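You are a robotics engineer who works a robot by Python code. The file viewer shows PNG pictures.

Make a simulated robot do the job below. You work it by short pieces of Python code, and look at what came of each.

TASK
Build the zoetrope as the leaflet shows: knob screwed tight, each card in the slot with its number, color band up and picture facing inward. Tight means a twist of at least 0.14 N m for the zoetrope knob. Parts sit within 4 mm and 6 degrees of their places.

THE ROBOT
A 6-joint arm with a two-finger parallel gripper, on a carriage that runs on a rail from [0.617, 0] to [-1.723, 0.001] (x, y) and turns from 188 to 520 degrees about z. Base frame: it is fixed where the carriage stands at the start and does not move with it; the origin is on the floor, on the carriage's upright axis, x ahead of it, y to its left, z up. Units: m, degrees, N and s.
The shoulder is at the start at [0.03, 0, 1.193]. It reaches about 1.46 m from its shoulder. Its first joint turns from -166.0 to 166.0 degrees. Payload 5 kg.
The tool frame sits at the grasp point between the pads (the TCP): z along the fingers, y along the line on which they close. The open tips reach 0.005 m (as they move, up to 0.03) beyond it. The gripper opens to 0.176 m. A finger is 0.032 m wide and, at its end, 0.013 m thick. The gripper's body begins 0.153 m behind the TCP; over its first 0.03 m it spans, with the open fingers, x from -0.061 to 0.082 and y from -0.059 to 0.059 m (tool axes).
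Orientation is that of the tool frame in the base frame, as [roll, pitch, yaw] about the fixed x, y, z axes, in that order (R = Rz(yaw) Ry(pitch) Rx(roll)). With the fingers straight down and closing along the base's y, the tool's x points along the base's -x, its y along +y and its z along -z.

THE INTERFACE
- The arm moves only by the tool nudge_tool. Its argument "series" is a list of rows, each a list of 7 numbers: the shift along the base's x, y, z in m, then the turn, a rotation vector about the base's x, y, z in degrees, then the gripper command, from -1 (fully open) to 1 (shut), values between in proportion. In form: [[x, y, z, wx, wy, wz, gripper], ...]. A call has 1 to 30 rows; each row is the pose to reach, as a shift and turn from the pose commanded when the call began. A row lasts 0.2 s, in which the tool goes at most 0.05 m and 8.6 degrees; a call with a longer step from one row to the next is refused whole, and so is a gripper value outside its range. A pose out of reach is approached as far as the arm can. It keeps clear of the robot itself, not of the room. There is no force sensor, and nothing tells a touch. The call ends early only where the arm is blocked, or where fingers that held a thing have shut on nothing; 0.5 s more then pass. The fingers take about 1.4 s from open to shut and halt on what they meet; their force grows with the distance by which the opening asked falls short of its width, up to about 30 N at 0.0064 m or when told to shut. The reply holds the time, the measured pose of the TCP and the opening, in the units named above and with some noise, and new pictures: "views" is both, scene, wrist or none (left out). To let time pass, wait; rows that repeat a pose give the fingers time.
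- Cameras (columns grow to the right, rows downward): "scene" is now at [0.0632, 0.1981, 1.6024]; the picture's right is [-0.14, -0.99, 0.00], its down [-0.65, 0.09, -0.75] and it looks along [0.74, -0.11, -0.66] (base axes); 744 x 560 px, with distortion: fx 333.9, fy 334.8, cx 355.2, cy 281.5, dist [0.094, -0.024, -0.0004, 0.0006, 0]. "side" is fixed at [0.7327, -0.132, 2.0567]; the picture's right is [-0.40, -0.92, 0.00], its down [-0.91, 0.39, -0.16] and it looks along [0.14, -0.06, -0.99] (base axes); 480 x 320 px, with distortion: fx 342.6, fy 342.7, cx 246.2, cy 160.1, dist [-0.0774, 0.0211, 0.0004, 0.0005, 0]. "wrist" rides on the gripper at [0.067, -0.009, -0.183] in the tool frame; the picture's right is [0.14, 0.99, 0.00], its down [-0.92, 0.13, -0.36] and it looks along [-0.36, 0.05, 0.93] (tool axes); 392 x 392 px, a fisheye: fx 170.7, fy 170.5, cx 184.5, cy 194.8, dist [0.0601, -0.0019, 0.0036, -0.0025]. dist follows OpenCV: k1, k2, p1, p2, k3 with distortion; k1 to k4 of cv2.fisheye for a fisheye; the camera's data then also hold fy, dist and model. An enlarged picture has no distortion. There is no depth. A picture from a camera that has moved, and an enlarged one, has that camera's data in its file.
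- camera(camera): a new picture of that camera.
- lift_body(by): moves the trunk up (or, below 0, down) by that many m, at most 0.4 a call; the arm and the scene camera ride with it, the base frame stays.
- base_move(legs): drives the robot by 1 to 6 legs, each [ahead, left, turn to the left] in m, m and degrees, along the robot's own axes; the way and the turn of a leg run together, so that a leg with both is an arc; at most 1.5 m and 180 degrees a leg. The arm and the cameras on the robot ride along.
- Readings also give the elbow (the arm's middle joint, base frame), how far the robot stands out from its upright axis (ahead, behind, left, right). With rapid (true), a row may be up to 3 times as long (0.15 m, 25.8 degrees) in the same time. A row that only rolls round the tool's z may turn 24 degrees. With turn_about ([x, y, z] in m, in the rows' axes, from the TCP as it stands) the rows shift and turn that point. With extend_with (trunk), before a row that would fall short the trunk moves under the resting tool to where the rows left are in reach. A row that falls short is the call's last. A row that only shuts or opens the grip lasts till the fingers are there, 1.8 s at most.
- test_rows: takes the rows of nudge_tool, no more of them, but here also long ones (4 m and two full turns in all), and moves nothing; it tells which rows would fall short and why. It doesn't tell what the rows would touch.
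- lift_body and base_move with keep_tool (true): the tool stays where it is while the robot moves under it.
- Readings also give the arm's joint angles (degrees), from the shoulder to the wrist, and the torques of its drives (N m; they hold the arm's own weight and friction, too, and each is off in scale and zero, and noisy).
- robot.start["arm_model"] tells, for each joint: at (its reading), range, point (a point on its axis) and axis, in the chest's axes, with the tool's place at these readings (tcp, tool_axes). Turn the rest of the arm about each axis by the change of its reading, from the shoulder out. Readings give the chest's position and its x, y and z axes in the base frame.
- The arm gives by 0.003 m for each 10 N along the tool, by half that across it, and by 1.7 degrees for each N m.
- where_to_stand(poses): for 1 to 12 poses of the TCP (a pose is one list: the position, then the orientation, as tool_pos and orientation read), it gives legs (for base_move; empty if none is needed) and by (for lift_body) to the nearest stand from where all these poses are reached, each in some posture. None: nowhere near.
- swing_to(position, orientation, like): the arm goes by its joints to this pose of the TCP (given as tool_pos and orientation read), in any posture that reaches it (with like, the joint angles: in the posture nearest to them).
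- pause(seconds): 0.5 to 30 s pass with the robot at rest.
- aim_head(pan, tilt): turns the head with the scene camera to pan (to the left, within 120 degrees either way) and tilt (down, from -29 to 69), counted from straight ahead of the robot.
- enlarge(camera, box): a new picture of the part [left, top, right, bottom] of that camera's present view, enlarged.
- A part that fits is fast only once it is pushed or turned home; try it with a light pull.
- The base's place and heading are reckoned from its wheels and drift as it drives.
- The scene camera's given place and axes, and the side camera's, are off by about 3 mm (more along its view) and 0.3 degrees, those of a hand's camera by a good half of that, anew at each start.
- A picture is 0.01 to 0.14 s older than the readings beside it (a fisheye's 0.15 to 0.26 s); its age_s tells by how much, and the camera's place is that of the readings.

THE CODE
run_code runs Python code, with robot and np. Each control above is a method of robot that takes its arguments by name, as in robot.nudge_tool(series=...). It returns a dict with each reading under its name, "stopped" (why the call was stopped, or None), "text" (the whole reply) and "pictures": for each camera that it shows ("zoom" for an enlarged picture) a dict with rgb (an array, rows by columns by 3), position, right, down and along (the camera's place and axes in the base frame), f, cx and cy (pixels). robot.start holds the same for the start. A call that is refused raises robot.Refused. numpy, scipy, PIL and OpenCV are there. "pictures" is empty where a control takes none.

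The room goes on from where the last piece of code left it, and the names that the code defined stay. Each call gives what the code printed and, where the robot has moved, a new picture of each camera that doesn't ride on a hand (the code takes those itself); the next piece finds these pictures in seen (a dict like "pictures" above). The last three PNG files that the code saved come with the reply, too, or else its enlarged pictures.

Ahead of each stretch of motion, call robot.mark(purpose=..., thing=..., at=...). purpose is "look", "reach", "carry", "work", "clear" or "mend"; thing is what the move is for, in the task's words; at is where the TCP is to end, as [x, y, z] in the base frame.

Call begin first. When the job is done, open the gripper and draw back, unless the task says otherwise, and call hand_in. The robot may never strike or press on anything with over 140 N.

Request:
begin()

```text
The code runs in /workdir/runs/start0.
clock: 0.0
tool_pos: [0.4455, -0.4861, 1.1478]
orientation: [179.9, 0.0, -179.9]
finger_gap: 0.176
joint angles: [49.5, 21.2, 0.0, 114.0, 0.0, 44.8, -49.5]
joint torques: [-0.36, -41.24, -1.23, -16.21, -0.28, 0.09, -0.25]
elbow: [0.2113, -0.2108, 1.7824]
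trunk travel left (down, up): [-0.16, 0.19]
robot x, y, heading: [-0.0018, -0.0026, 0.1]
stands out: [0.847, 1.953, 0.347, 0.606]
chest position: [0.0, 0.0001, 1.1929]
chest axes: [[1.0, 0.0, 0.0], [0.0, 1.0, 0.0], [0.0, 0.0, 1.0]]
head pan, tilt: [-8.1, 41.4]
at 0 s; pictures: scene, side
```

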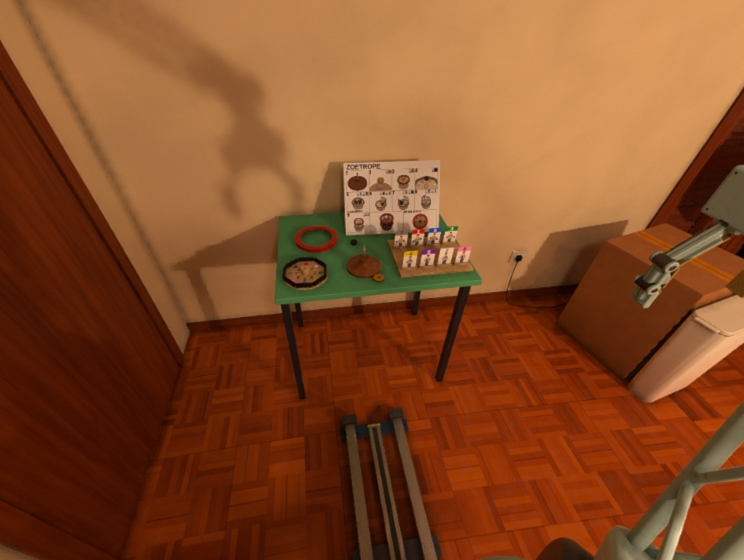

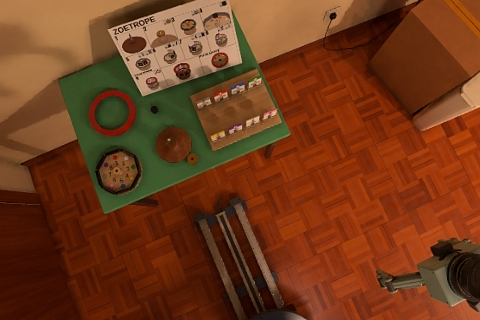

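```python
print(robot.start.keys())
print(robot.start['text'])
print(robot.start['arm_model'])
from PIL import Image
def sv(p,name):
    Image.fromarray(np.asarray(p['rgb']).astype(np.uint8)).save(name)
r=robot.enlarge(camera='scene',box=[335,150,450,240])
print(r['text']); z=r['pictures']['zoom']; print({k:v for k,v in z.items() if k!='rgb'}, z['rgb'].shape)
sv(z,'a.png')
r=robot.enlarge(camera='side',box=[100,0,250,100]); sv(r['pictures']['zoom'],'b.png')
r=robot.enlarge(camera='scene',box=[270,200,490,310]); sv(r['pictures']['zoom'],'c.png')
```

```text
dict_keys(['stopped', 'text', 'clock', 'tool_pos', 'orientation', 'finger_gap', 'joint angles', 'joint torques', 'elbow', 'trunk travel left (down, up)', 'robot x, y, heading', 'stands out', 'chest position', 'chest axes', 'head pan, tilt', 'pictures', 'arm_model'])
clock: 0.0
tool_pos: [0.4455, -0.4861, 1.1478]
orientation: [179.9, 0.0, -179.9]
finger_gap: 0.176
joint angles: [49.5, 21.2, 0.0, 114.0, 0.0, 44.8, -49.5]
joint torques: [-0.36, -41.24, -1.23, -16.21, -0.28, 0.09, -0.25]
elbow: [0.2113, -0.2108, 1.7824]
trunk travel left (down, up): [-0.16, 0.19]
robot x, y, heading: [-0.0018, -0.0026, 0.1]
stands out: [0.847, 1.953, 0.347, 0.606]
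chest position: [0.0, 0.0001, 1.1929]
chest axes: [[1.0, 0.0, 0.0], [0.0, 1.0, 0.0], [0.0, 0.0, 1.0]]
head pan, tilt: [-8.1, 41.4]
{'at': [49.45, 21.19, 0.0, 114.04, -0.01, 44.76, -49.45], 'range': [[-164.0, 164.0], [-84.0, 118.0], [0.0, 0.0], [2.0, 147.0], [-164.0, 164.0], [-115.0, 115.0], [-172.0, 172.0]], 'point': [[0.03, 0.0, -0.178], [0.03, 0.0, 0.0], [0.0758, -0.0535, 0.1817], [0.2099, -0.2103, 0.5894], [0.2996, -0.3151, 0.5142], [0.4461, -0.4863, 0.2871], [0.4461, -0.4863, 0.2171]], 'axis': [[0.0, 0.0, -1.0], [0.7599, 0.6501, 0.0], [0.0, 0.0, 0.0], [0.7599, 0.6501, 0.0], [0.4578, -0.5351, -0.71], [0.7598, 0.6501, -0.0001], [0.0, -0.0001, -1.0]], 'slides': [False, False, False, False, False, False, False], 'tcp': [0.446, -0.4863, -0.0459], 'tool_axes': [[-1.0, -0.0001, 0.0], [-0.0001, 1.0, -0.0001], [0.0, -0.0001, -1.0]]}
6.39 times; it has an f, cx and cy of its own
{'position': array([0.0632, 0.1981, 1.6024]), 'right': array([-0.1414, -0.99  ,  0.    ]), 'down': array([-0.6543,  0.0934, -0.7505]), 'along': array([ 0.7429, -0.1061, -0.6609]), 'f': 2134.8, 'cx': 136.3, 'cy': 826.3, 'age_s': 0.036} (564, 744, 3)
at 0 s; pictures: a.png, b.png, c.png
```

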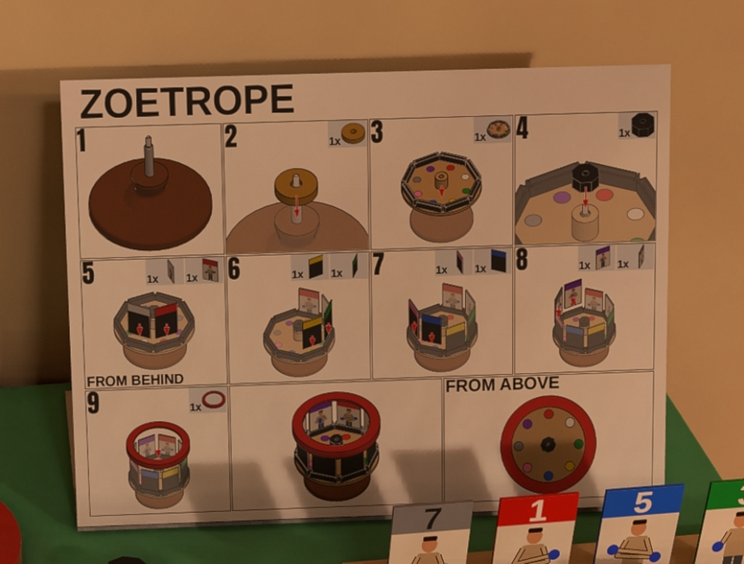

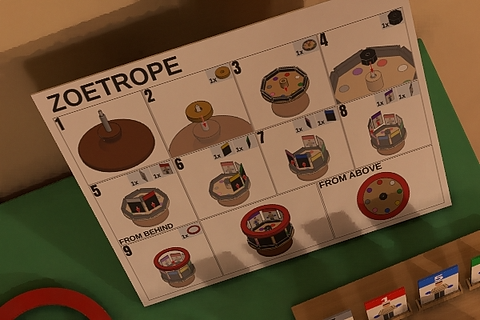

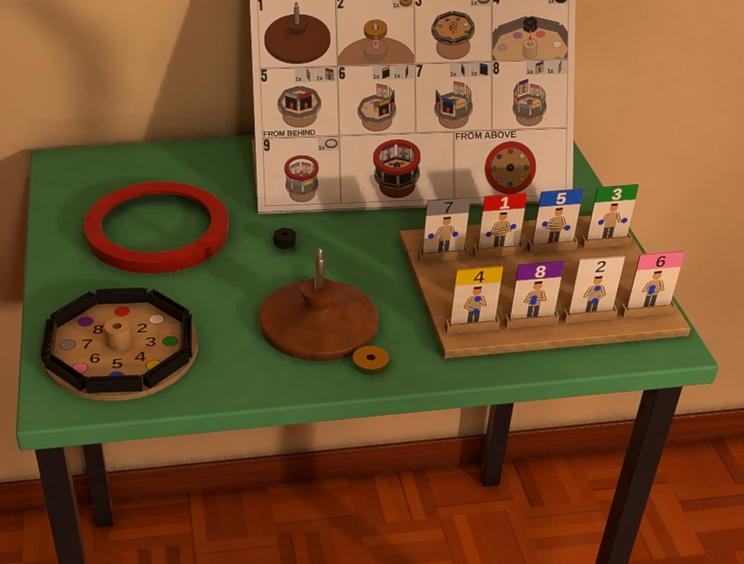

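```python
r=robot.enlarge(camera='scene',box=[338,160,398,205]); sv(r['pictures']['zoom'],'a.png'); print(r['text'])
r=robot.enlarge(camera='scene',box=[385,160,445,205]); sv(r['pictures']['zoom'],'b.png')
r=robot.enlarge(camera='scene',box=[338,192,398,237]); sv(r['pictures']['zoom'],'c.png')
```

```text
12.48 times; it has an f, cx and cy of its own
at 0 s; pictures: a.png, b.png, c.png
```

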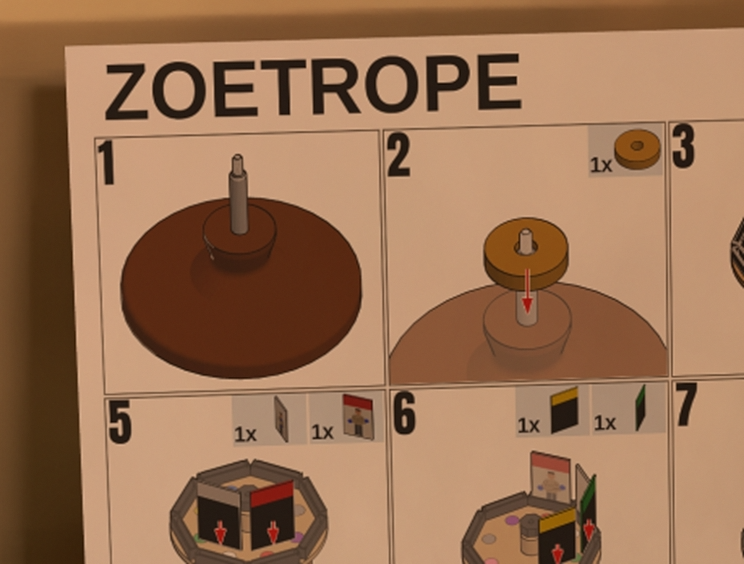

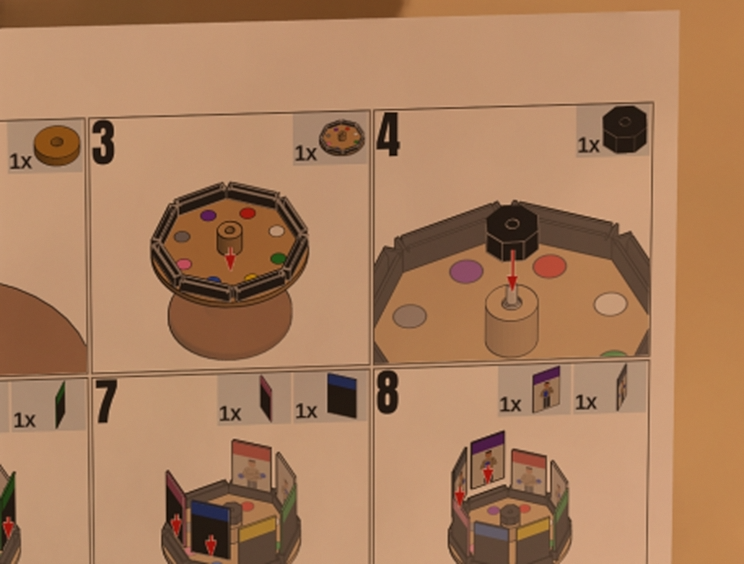

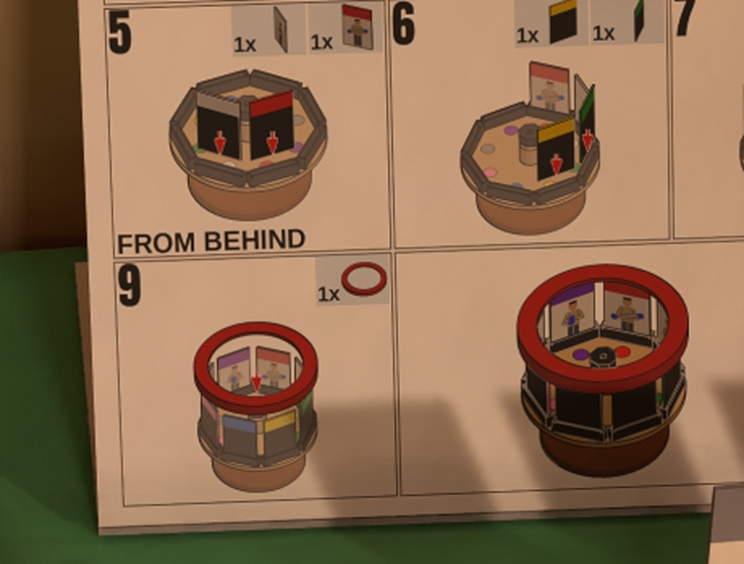

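```python
r=robot.enlarge(camera='scene',box=[275,220,375,295]); sv(r['pictures']['zoom'],'a.png'); print(r['text'])
r=robot.enlarge(camera='scene',box=[335,230,405,290]); sv(r['pictures']['zoom'],'b.png')
r=robot.enlarge(camera='scene',box=[380,215,480,290]); sv(r['pictures']['zoom'],'c.png')
```

```text
7.47 times; it has an f, cx and cy of its own
at 0 s; pictures: a.png, b.png, c.png
```

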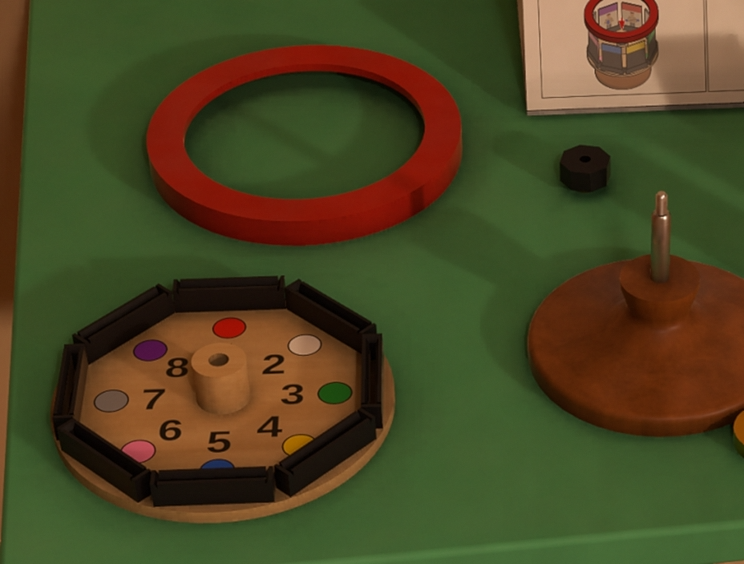

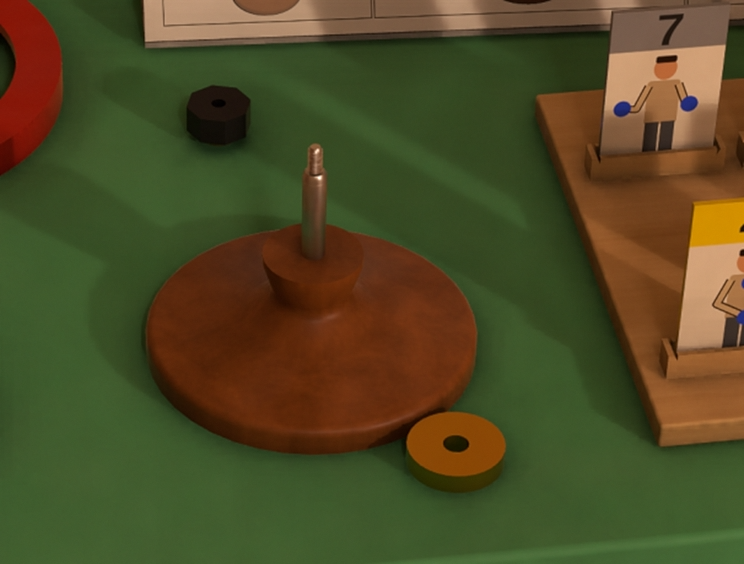

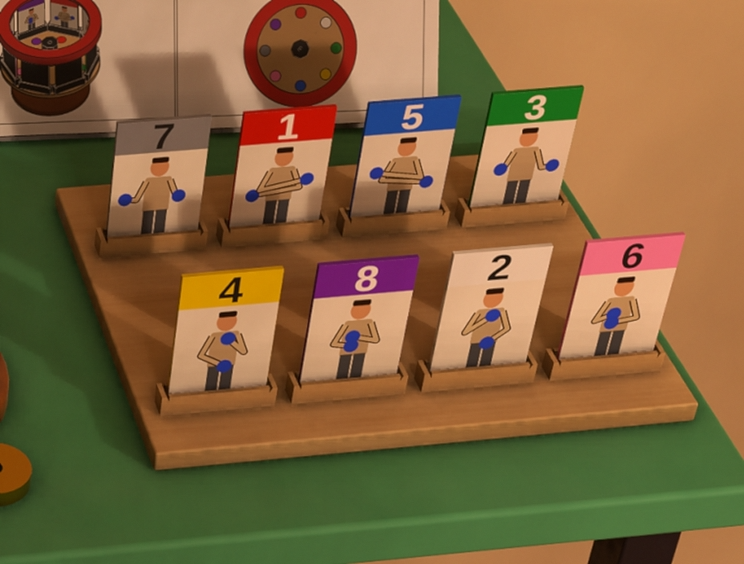

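```python
r=robot.enlarge(camera='side',box=[80,140,170,200]); sv(r['pictures']['zoom'],'a.png'); print(r['text'])
r=robot.enlarge(camera='side',box=[130,100,235,170]); sv(r['pictures']['zoom'],'b.png')
r=robot.enlarge(camera='side',box=[180,70,300,150]); sv(r['pictures']['zoom'],'c.png')
```

```text
5.17 times; it has an f, cx and cy of its own
at 0 s; pictures: a.png, b.png, c.png
```

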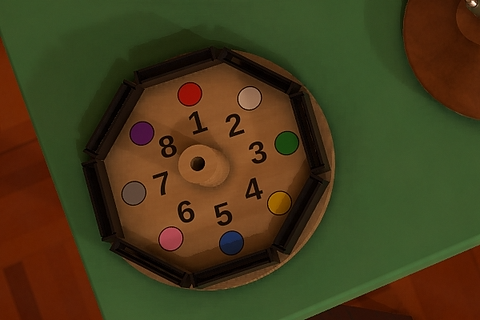

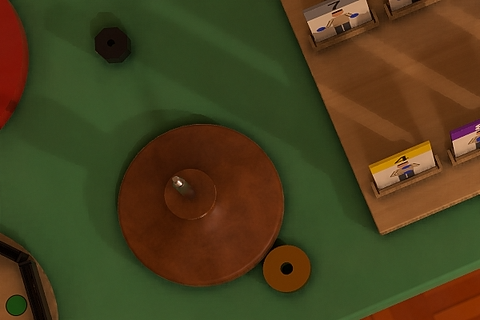

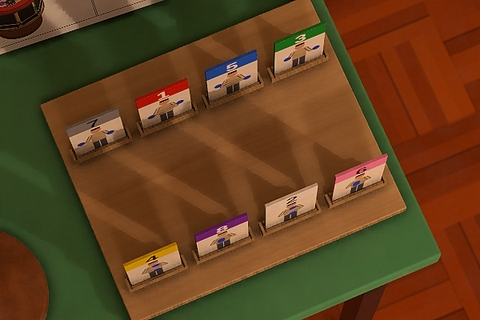

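```python
import cv2, pickle
from scipy.spatial.transform import Rotation as Rot
from scipy.optimize import least_squares
def zoom(cam,box):
    return robot.enlarge(camera=cam,box=[float(b) for b in box])['pictures']['zoom']
def ray(p,u,v):
    d=np.array(p['along'])+np.array(p['right'])*(u-p['cx'])/p['f']+np.array(p['down'])*(v-p['cy'])/p['f']
    return np.array(p['position'],float), d/np.linalg.norm(d)
def proj(p,X):
    d=np.atleast_2d(X)-np.array(p['position'])
    z=d@p['along']
    return np.stack([p['cx']+p['f']*(d@p['right'])/z, p['cy']+p['f']*(d@p['down'])/z],-1)
def onz(p,u,v,z):
    o,d=ray(p,u,v); return o+d*(z-o[2])/d[2]
def tri(*obs):
    A=np.zeros((3,3));b=np.zeros(3);rs=[]
    for p,u,v in obs:
        o,d=ray(p,u,v); M=np.eye(3)-np.outer(d,d);A+=M;b+=M@o;rs.append((o,M))
    X=np.linalg.solve(A,b)
    return X,[round(float(np.linalg.norm(M@(X-o)))*1000,1) for o,M in rs]
def big(p,name,s=2,gain=1.0,pts=None):
    im=np.clip(np.asarray(p['rgb']).astype(float)*gain,0,255).astype(np.uint8)
    im=cv2.resize(im,None,fx=s,fy=s,interpolation=cv2.INTER_CUBIC)
    if pts is not None:
        for q in pts: cv2.circle(im,(int(round((q[0]+.5)*s-.5)),int(round((q[1]+.5)*s-.5))),1,(0,255,255),-1)
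    Image.fromarray(im).save(name)
S_drum=zoom('scene',[275,245,337,292]); D_drum=zoom('side',[80,145,160,198])
big(S_drum,'a.png',1,1.6); big(D_drum,'b.png',2,1.6)
for p in (S_drum,D_drum): print({k:v for k,v in p.items() if k!='rgb'})
w=robot.camera(camera='wrist'); print(w['text']); p=w['pictures']['wrist']; print({k:v for k,v in p.items() if k!='rgb'}); big(p,'c.png',2)
```

```text
{'position': array([0.0632, 0.1981, 1.6024]), 'right': array([-0.1414, -0.99  ,  0.    ]), 'down': array([-0.6543,  0.0934, -0.7505]), 'along': array([ 0.7429, -0.1061, -0.6609]), 'f': 4030.7, 'cx': 963.1, 'cy': 438.3, 'age_s': 0.036}
{'position': array([ 0.7327, -0.132 ,  2.0567]), 'right': array([-0.3997, -0.9166,  0.    ]), 'down': array([-0.9051,  0.3947, -0.1582]), 'along': array([ 0.145 , -0.0632, -0.9874]), 'f': 1986.8, 'cx': 982.5, 'cy': 92.7, 'age_s': 0.107}
taken
{'position': array([ 0.378 , -0.4955,  1.3313]), 'right': array([-1.384e-01,  9.904e-01, -6.000e-04]), 'down': array([0.9232, 0.1292, 0.3619]), 'along': array([ 0.3585,  0.0495, -0.9322]), 'f': 170.7, 'cx': 184.5, 'cy': 194.8, 'fy': 170.5, 'dist': array([ 0.0601, -0.0019,  0.0036, -0.0025]), 'model': 'fisheye', 'age_s': 0.221}
at 0 s; pictures: a.png, b.png, c.png
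```

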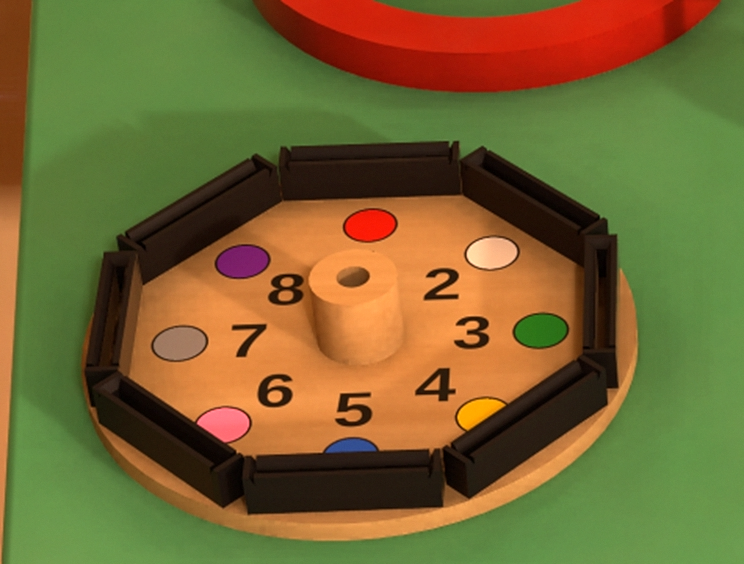

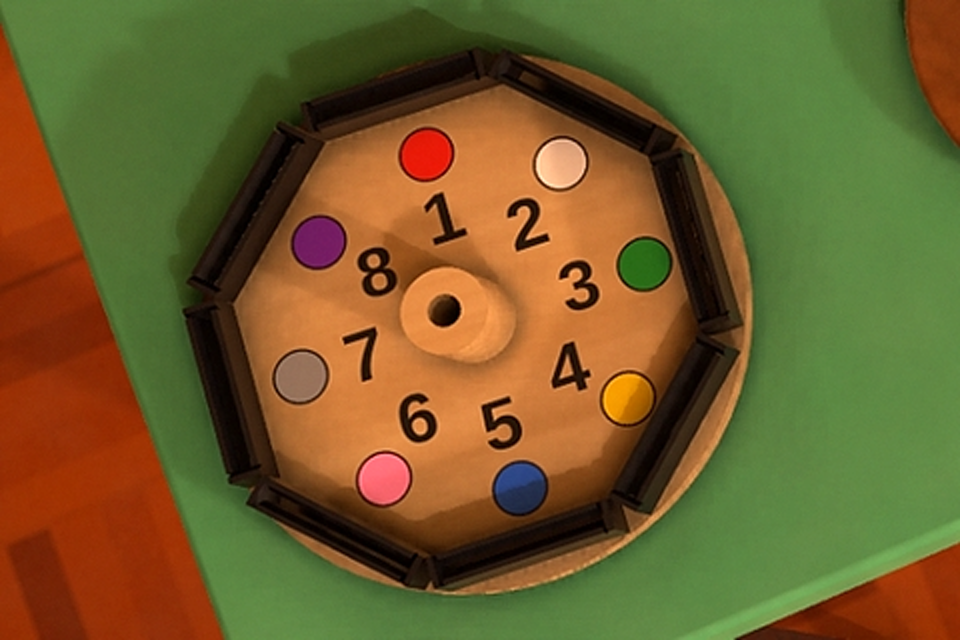

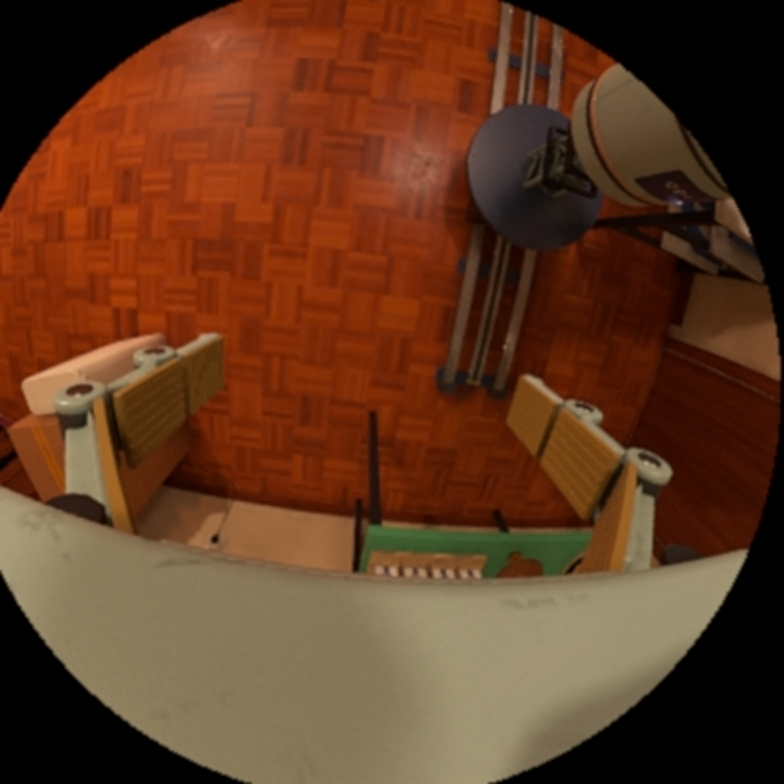

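```python
pairs={'1':((370,225),(426,154)),'2':((492,253),(561,163)),'3':((540.5,330),(644,263)),'7':((179,343),(300.5,376)),'8':((242.5,261.5),(318.5,241.5)),'hub':((352,277),(444.5,310))}
for k,(a,b) in pairs.items():
    print(k,tri((S_drum,*a),(D_drum,b[0]/2-.25,b[1]/2-.25)))
S_st=zoom('scene',[338,235,400,287]); D_st=zoom('side',[135,117,215,170])
big(S_st,'a.png',1,1.6); big(D_st,'b.png',2,1.6)
D_kn=zoom('side',[85,85,165,138]); big(D_kn,'c.png',2,1.6)
```

```text
1 (array([1.13347036, 0.24467959, 0.76970408]), [0.2, 0.2])
2 (array([1.11302555, 0.20523354, 0.76949945]), [0.1, 0.1])
3 (array([1.07104034, 0.19190457, 0.76952466]), [0.1, 0.1])
7 (array([1.08086632, 0.30735738, 0.76962227]), [0.1, 0.1])
8 (array([1.12024237, 0.2869026 , 0.76951599]), [0.2, 0.2])
hub (array([1.07585198, 0.2496515 , 0.79425442]), [0.0, 0.0])
at 0 s; pictures: a.png, b.png, c.png
```

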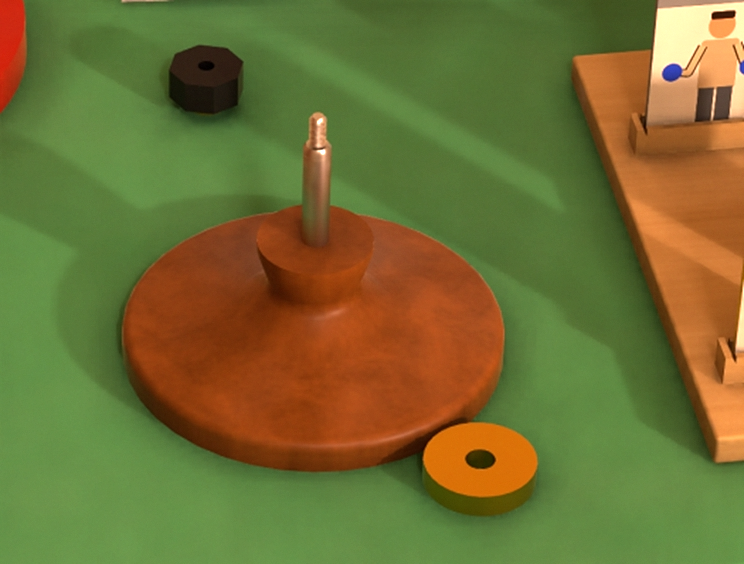

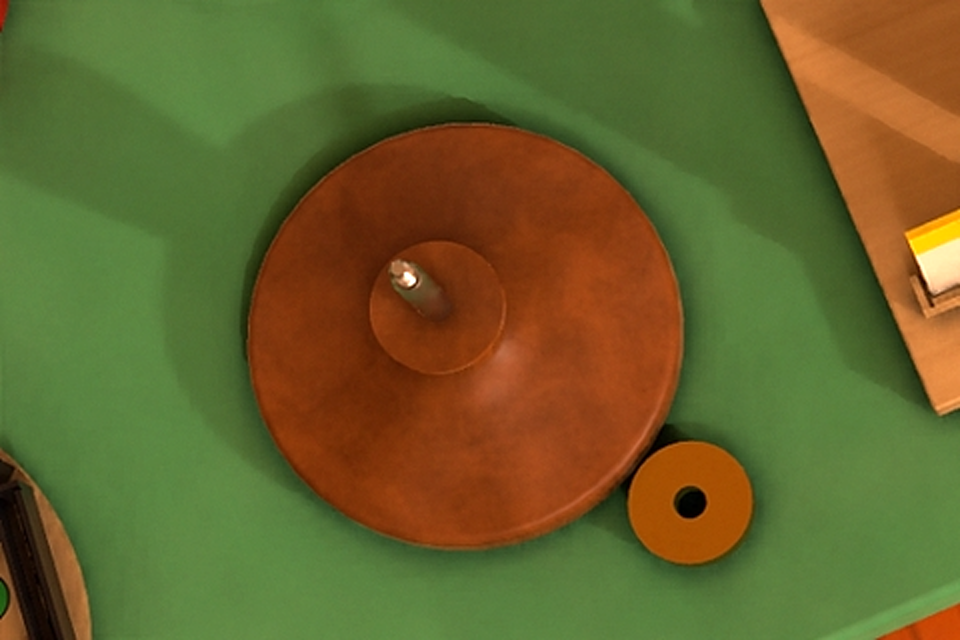

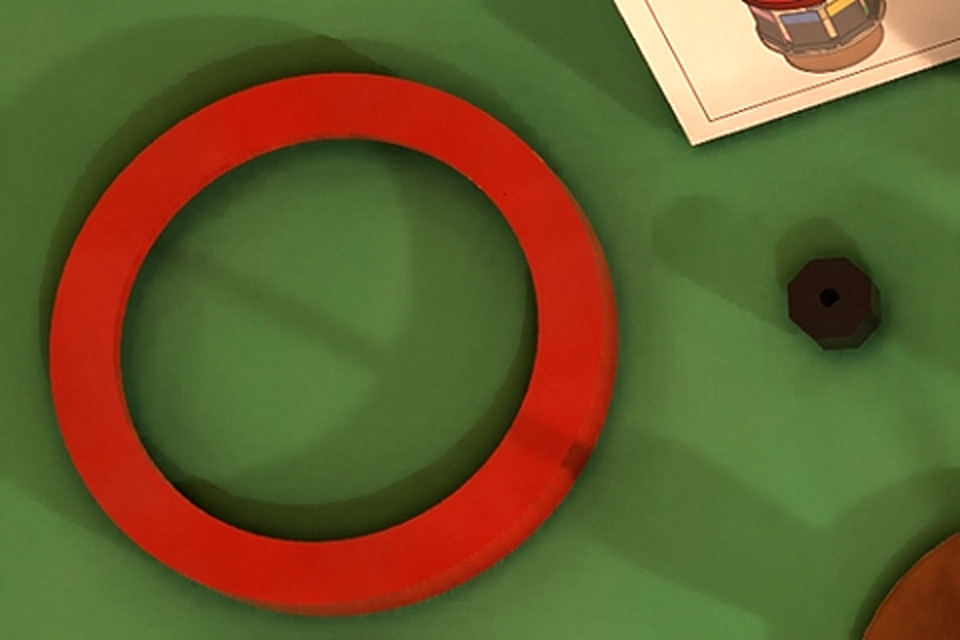

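```python
np.set_printoptions(precision=4,suppress=True,linewidth=150)
h=lambda u,v:(u/2-.25,v/2-.25)
print('washer top',tri((S_st,480,459),(D_st,*h(690,502))))
print('pin tip',tri((S_st,318,116),(D_st,*h(398,268))))
print('seat',tri((S_st,315.5,241),(D_st,*h(437.5,307))))
print('knob top',tri((S_st,206,65),(D_kn,*h(829,297))))
zw=tri((S_st,480,459),(D_st,*h(690,502)))[0]
print('washer d',np.linalg.norm(onz(S_st,423,461,zw[2])-onz(S_st,538,461,zw[2])), 'hole',np.linalg.norm(onz(S_st,465,459,zw[2])-onz(S_st,495.5,459,zw[2])))
S_c1=zoom('scene',[385,222,447,278]); S_c2=zoom('scene',[420,220,482,276]); D_c1=zoom('side',[188,72,268,125]); D_c2=zoom('side',[205,100,285,153])
big(S_c1,'a.png',2,1.4); big(D_c1,'b.png',2,1.6); big(D_c2,'c.png',2,1.6)
```

```text
washer top (array([ 1.0087, -0.0281,  0.7713]), [0.1, 0.1])
pin tip (array([1.0896, 0.0178, 0.8656]), [0.1, 0.1])
seat (array([1.0892, 0.0178, 0.8114]), [0.1, 0.1])
knob top (array([1.2484, 0.0352, 0.7806]), [0.0, 0.0])
washer d 0.04025172933027693 hole 0.010682211163701785
at 0 s; pictures: a.png, b.png, c.png
```

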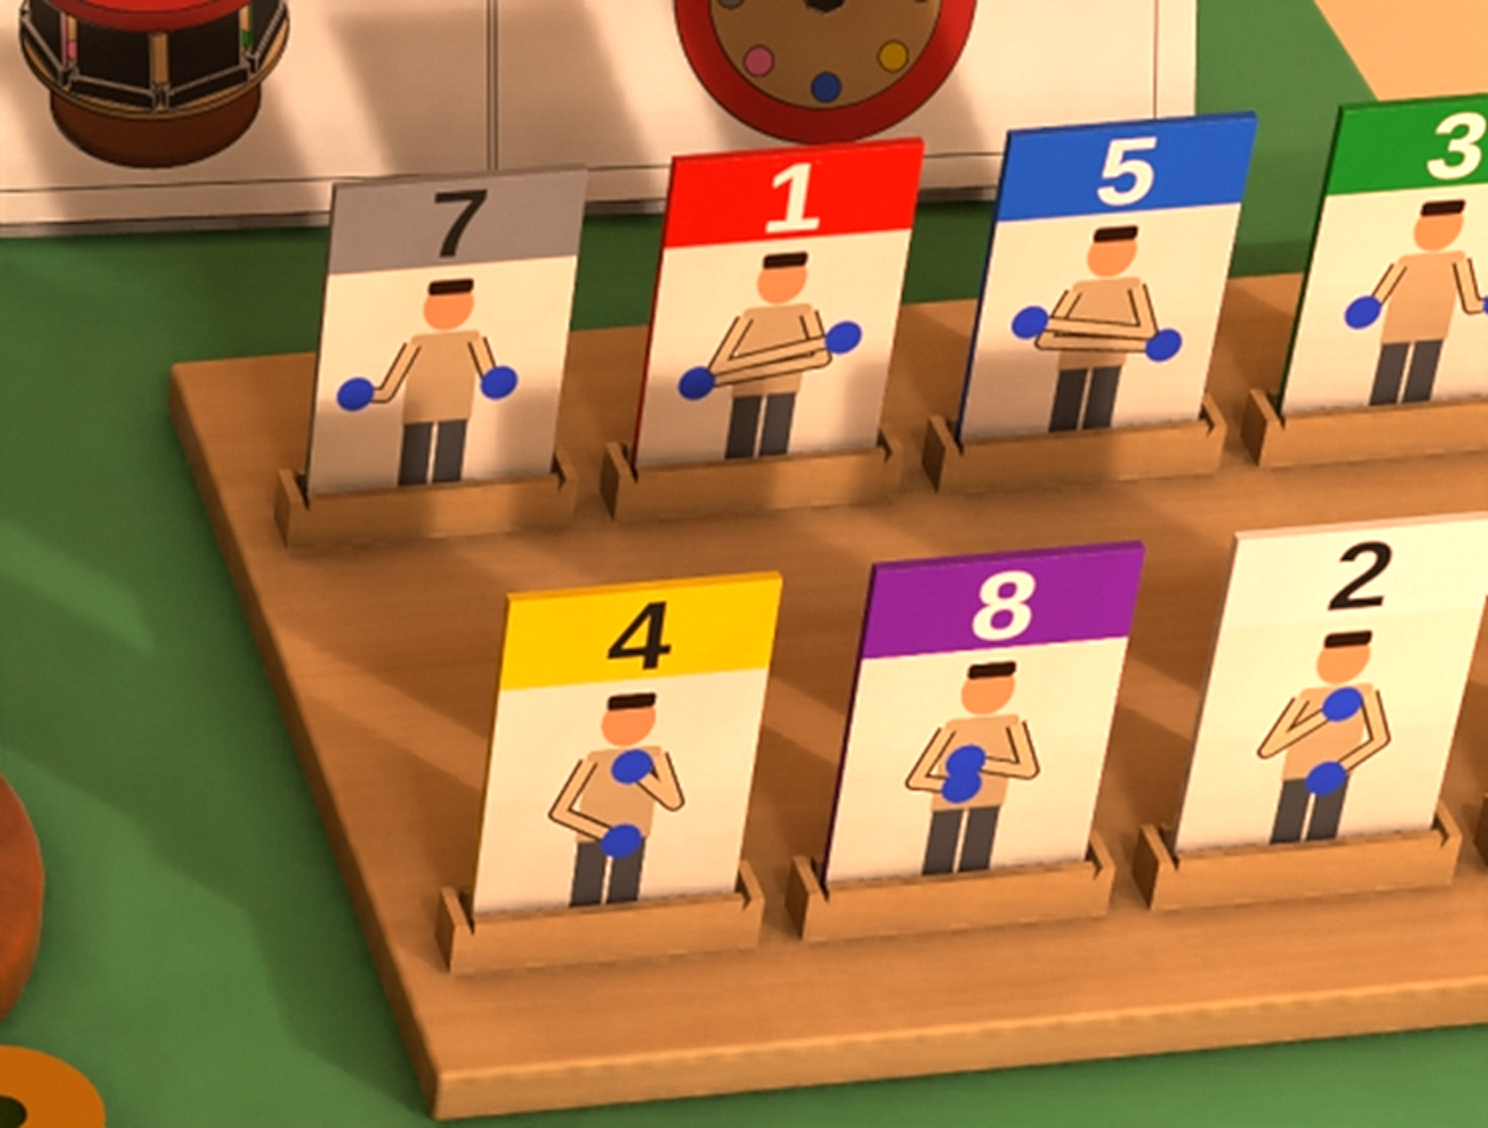

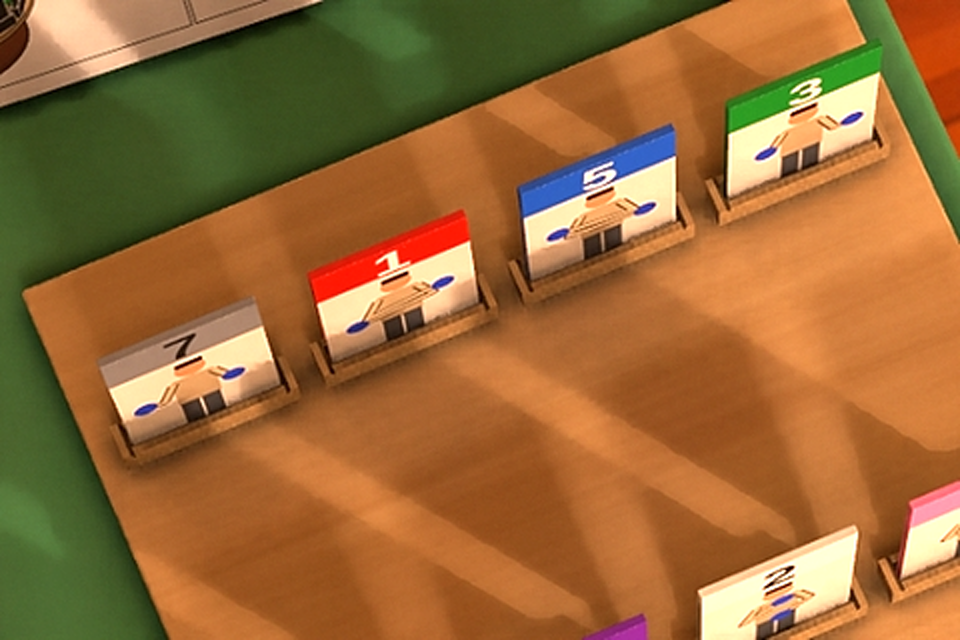

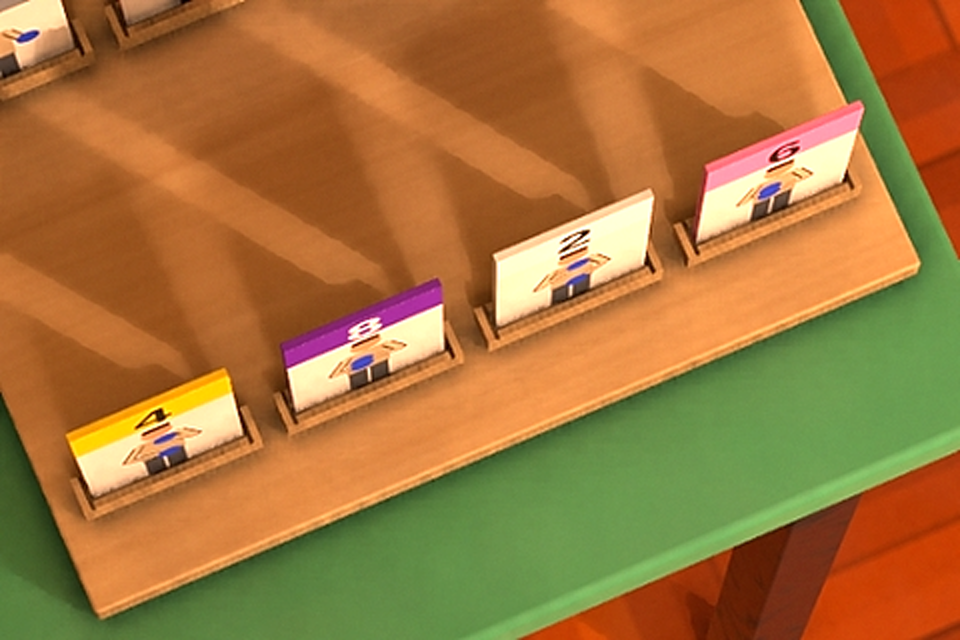

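```python
# back-top corners
cc={'7':[((332,181),(99,357)),((586,163),(255,296))],'1':[((671,155),(308,271)),((922,137),(465,210))],'5':[((1006,129),(517,186)),((1255,112),(673,125))]}
for k,v in cc.items():
    P=[tri((S_c1,*h(*a)),(D_c1,*h(*b))) for a,b in v]; print(k,P, np.linalg.norm(P[0][0]-P[1][0]))
cc={'4':[((506,593),(66,435)),((780,571),(227,368))],'8':[((871,562),(280,344)),((1143,541),(439,278))]}
for k,v in cc.items():
    P=[tri((S_c1,*h(*a)),(D_c2,*h(*b))) for a,b in v]; print(k,P, np.linalg.norm(P[0][0]-P[1][0]))
print('rack corner top',tri((S_c1,*h(436,1075)),(D_c2,*h(98,609))), tri((S_c1,*h(172,366)),(D_c1,*h(22,291))))
print('rack corner bottom',tri((S_c1,*h(436,1120)),(D_c2,*h(102,619))))
print('holder 4 bottom-left',tri((S_c1,*h(451,974)),(D_c2,*h(90,523))))
S_all=zoom('scene',[270,150,490,310]); D_all=zoom('side',[50,0,300,215])
big(S_all,'a.png',2,1.4); big(D_all,'b.png',3,1.6)
S_ring=zoom('scene',[285,215,347,262]); big(S_ring,'c.png',1,1.8)
```

```text
7 [(array([ 1.1813, -0.1267,  0.8585]), [0.7, 0.7]), (array([ 1.1799, -0.1782,  0.8591]), [0.4, 0.4])] 0.05151723439098178
1 [(array([ 1.1809, -0.1962,  0.8587]), [0.4, 0.4]), (array([ 1.1796, -0.2479,  0.8591]), [0.4, 0.4])] 0.05177999207473069
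5 [(array([ 1.1804, -0.2657,  0.8589]), [0.4, 0.4]), (array([ 1.1792, -0.3176,  0.859 ]), [0.4, 0.4])] 0.05190508302024701
4 [(array([ 1.0401, -0.1257,  0.8594]), [0.2, 0.2]), (array([ 1.0399, -0.1779,  0.8592]), [0.2, 0.2])] 0.05220026661043349
8 [(array([ 1.0403, -0.1954,  0.8591]), [0.2, 0.2]), (array([ 1.04  , -0.2475,  0.8589]), [0.0, 0.0])] 0.052147037244625195
rack corner top (array([ 1.0059, -0.1123,  0.7729]), [0.6, 0.6]) (array([ 1.2439, -0.1124,  0.7732]), [0.1, 0.1])
rack corner bottom (array([ 1.0043, -0.1124,  0.7631]), [0.2, 0.2])
holder 4 bottom-left (array([ 1.032 , -0.1211,  0.7754]), [0.2, 0.2])
at 0 s; pictures: a.png, b.png, c.png
```

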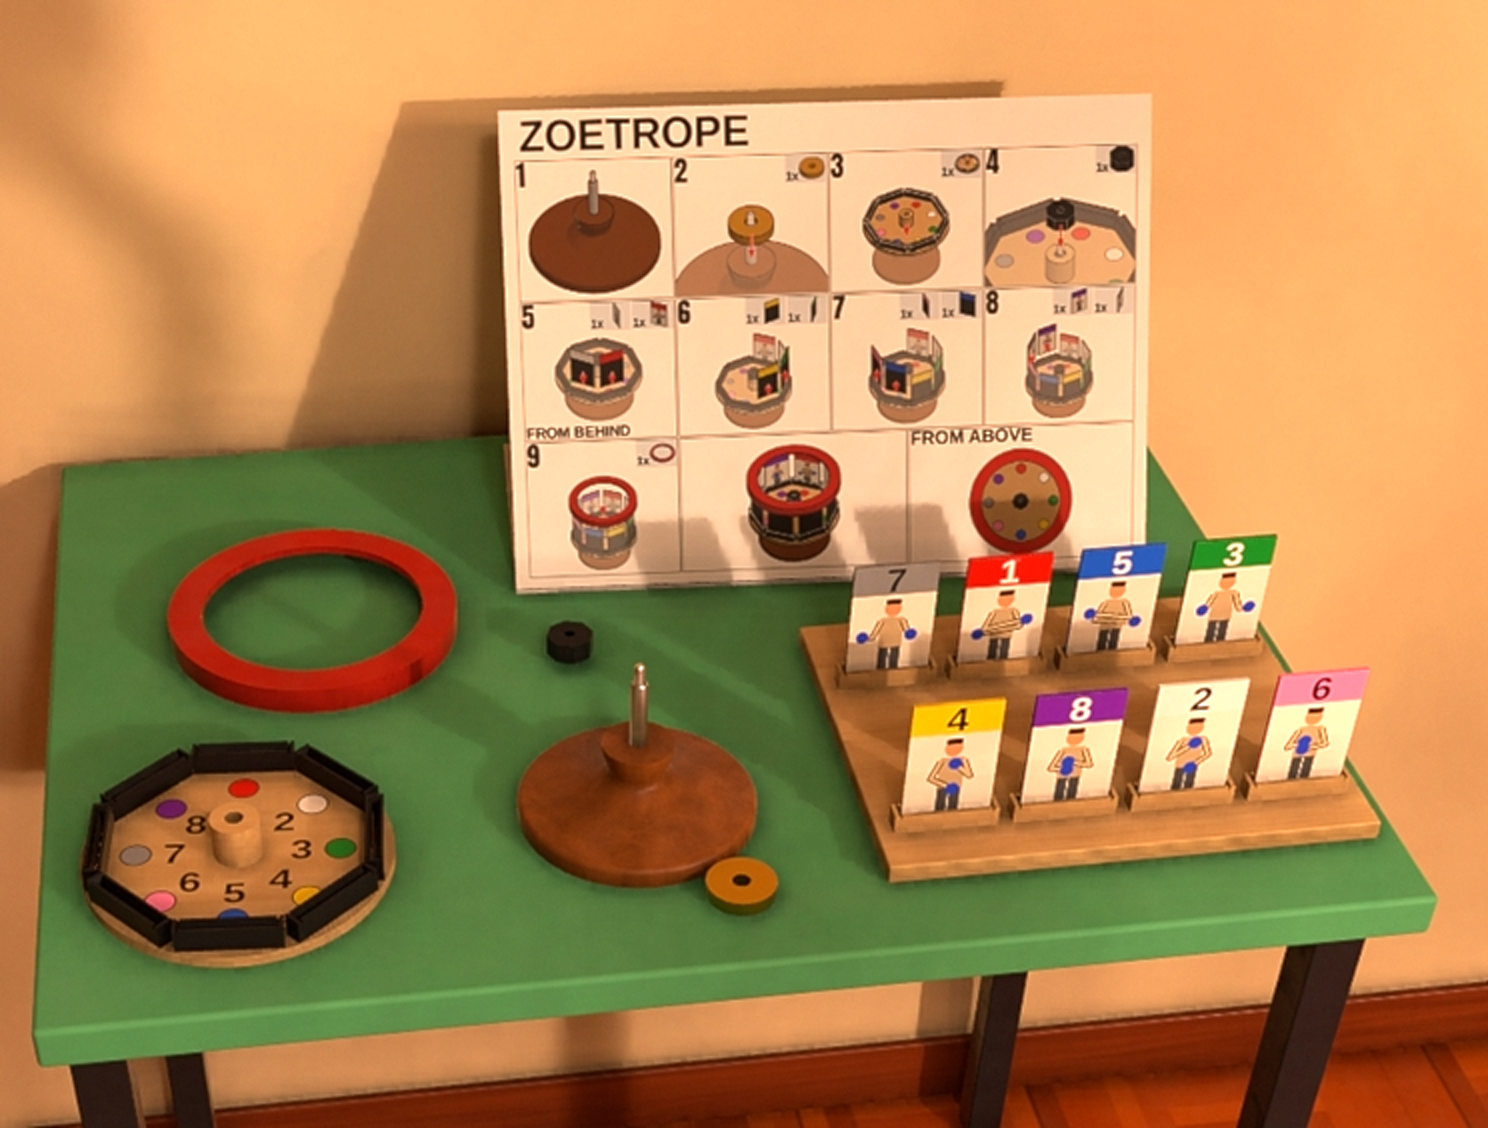

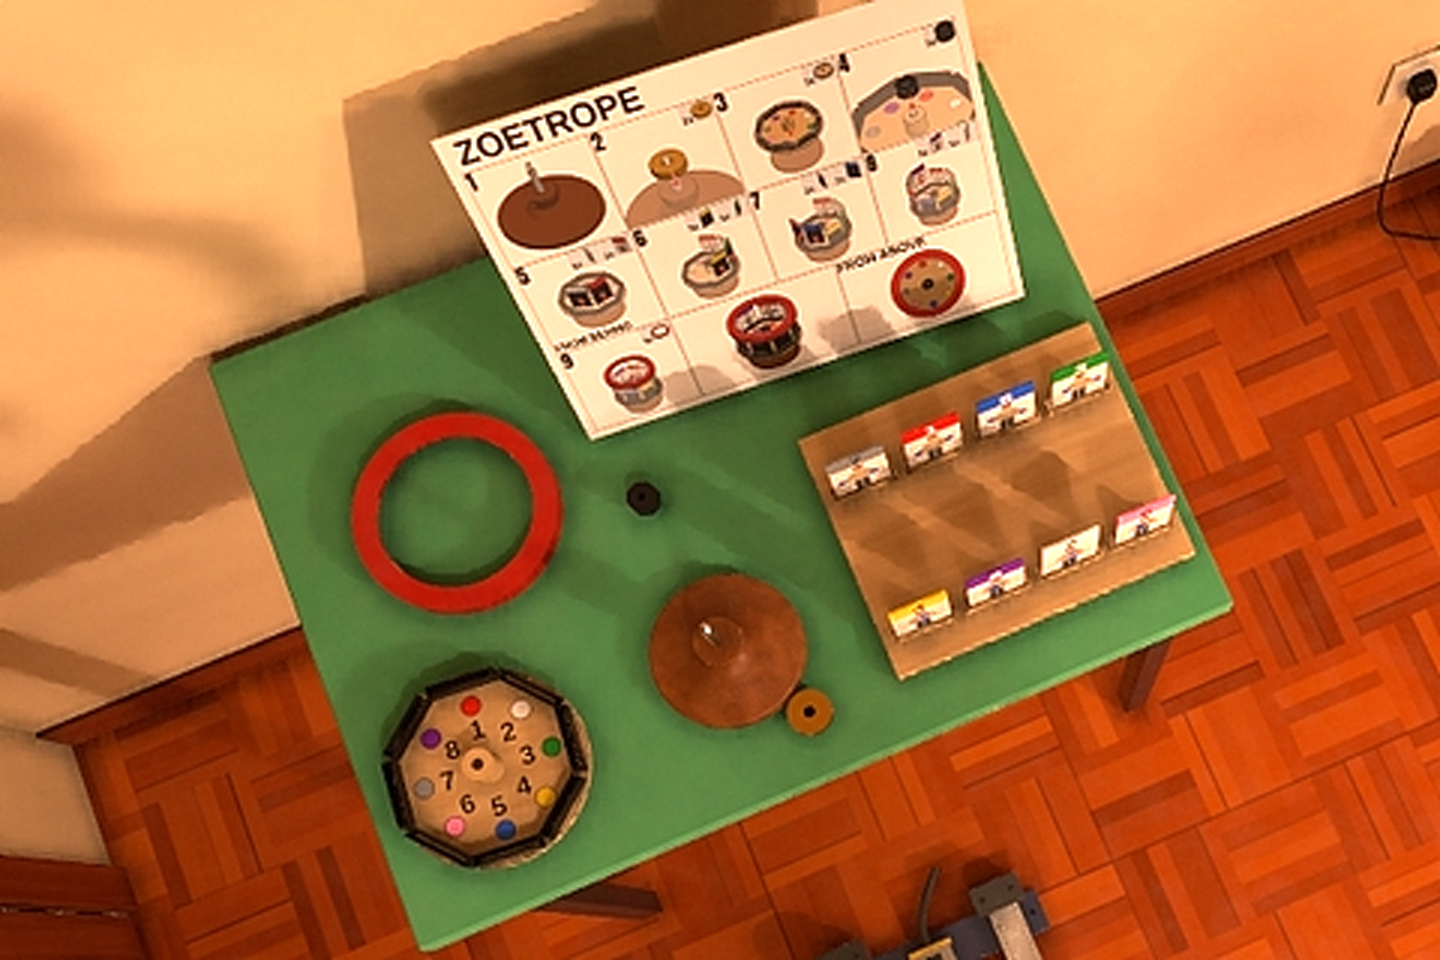

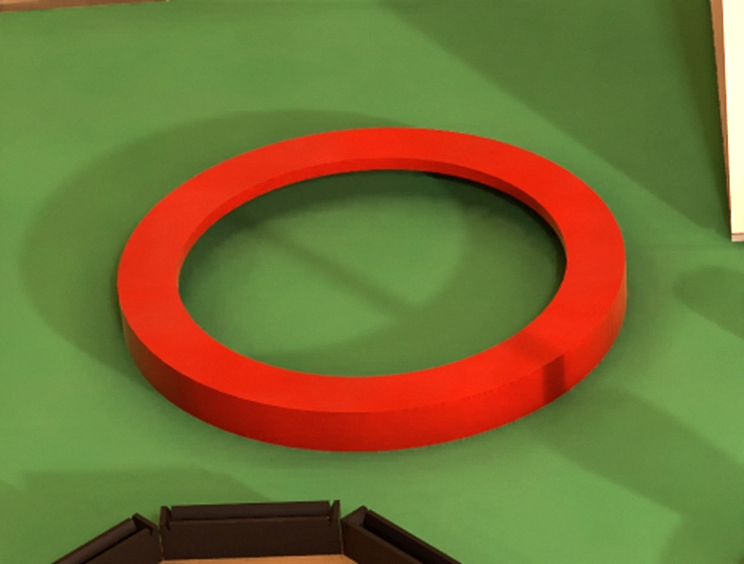

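```python
t=lambda u,v:((u+.5)/3-.5,(v+.5)/3-.5)
print('leaf BL',tri((S_all,*h(516,591)),(D_all,*t(592,439))))
print('leaf TL',tri((S_all,*h(499,111)),(D_all,*t(431,141))))
print('table FL',tri((S_all,*h(36,1030)),(D_all,*t(423,948))))
print('table FR',tri((S_all,*h(1432,896)),(D_all,*t(1232,603))))
print('table BL',tri((S_all,*h(64,466)),(D_all,*t(211,366))))
# ring
for z in (0.776,0.778,0.780,0.782):
    P=np.array([onz(S_ring,u,v,z) for u,v in [(117,280),(626,258),(385,127),(355,412)]])
    Q=np.array([onz(D_kn,*h(u,v),z) for u,v in [(49,350),(340,72),(608,330),(320,607)]])
    Pi=np.array([onz(S_ring,u,v,z) for u,v in [(178,280),(567,258),(385,158),(355,376)]])
    Qi=np.array([onz(D_kn,*h(u,v),z) for u,v in [(115,350),(340,136),(539,330),(320,542)]])
    def cf(P):
        s=least_squares(lambda x:np.hypot(P[:,0]-x[0],P[:,1]-x[1])-x[2],[*P.mean(0)[:2],.05]);return s.x
    print(z,cf(P),cf(Q),cf(Pi),cf(Qi))
G1=zoom('scene',[610,160,744,320]); G2=zoom('side',[365,230,480,310]); big(G1,'a.png',1,1.4); big(G2,'b.png',2,1.4)
G3=zoom('wrist',[20,120,350,300]); big(G3,'c.png',2,1.2); print({k:v for k,v in G3.items() if k!='rgb'},G3['rgb'].shape)
```

```text
leaf BL (array([1.3244, 0.0603, 0.7655]), [0.3, 0.3])
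leaf TL (array([1.4725, 0.0487, 1.0275]), [0.2, 0.2])
table FL (array([0.9527, 0.3589, 0.7629]), [0.4, 0.4])
table FR (array([ 0.9517, -0.412 ,  0.7621]), [1.1, 1.1])
table BL (array([1.5326, 0.359 , 0.7628]), [1.0, 1.0])
0.776 [1.3091 0.1938 0.0926] [1.3045 0.1944 0.0932] [1.3088 0.1936 0.0709] [1.3044 0.195  0.0707]
0.778 [1.306  0.1938 0.0924] [1.3036 0.1939 0.093 ] [1.3058 0.1936 0.0707] [1.3035 0.1945 0.0706]
0.78 [1.303  0.1938 0.0922] [1.3027 0.1934 0.0929] [1.3028 0.1936 0.0705] [1.3026 0.194  0.0704]
0.782 [1.3    0.1938 0.092 ] [1.3018 0.1929 0.0927] [1.2998 0.1937 0.0704] [1.3017 0.1935 0.0703]
{'position': array([ 0.378 , -0.4955,  1.3313]), 'right': array([-0.1384,  0.9904, -0.0006]), 'down': array([0.9232, 0.1292, 0.3619]), 'along': array([ 0.3585,  0.0495, -0.9322]), 'f': 126.2, 'cx': 194.6, 'cy': 173.9, 'age_s': 0.221} (392, 392, 3)
at 0 s; pictures: a.png, b.png, c.png
```

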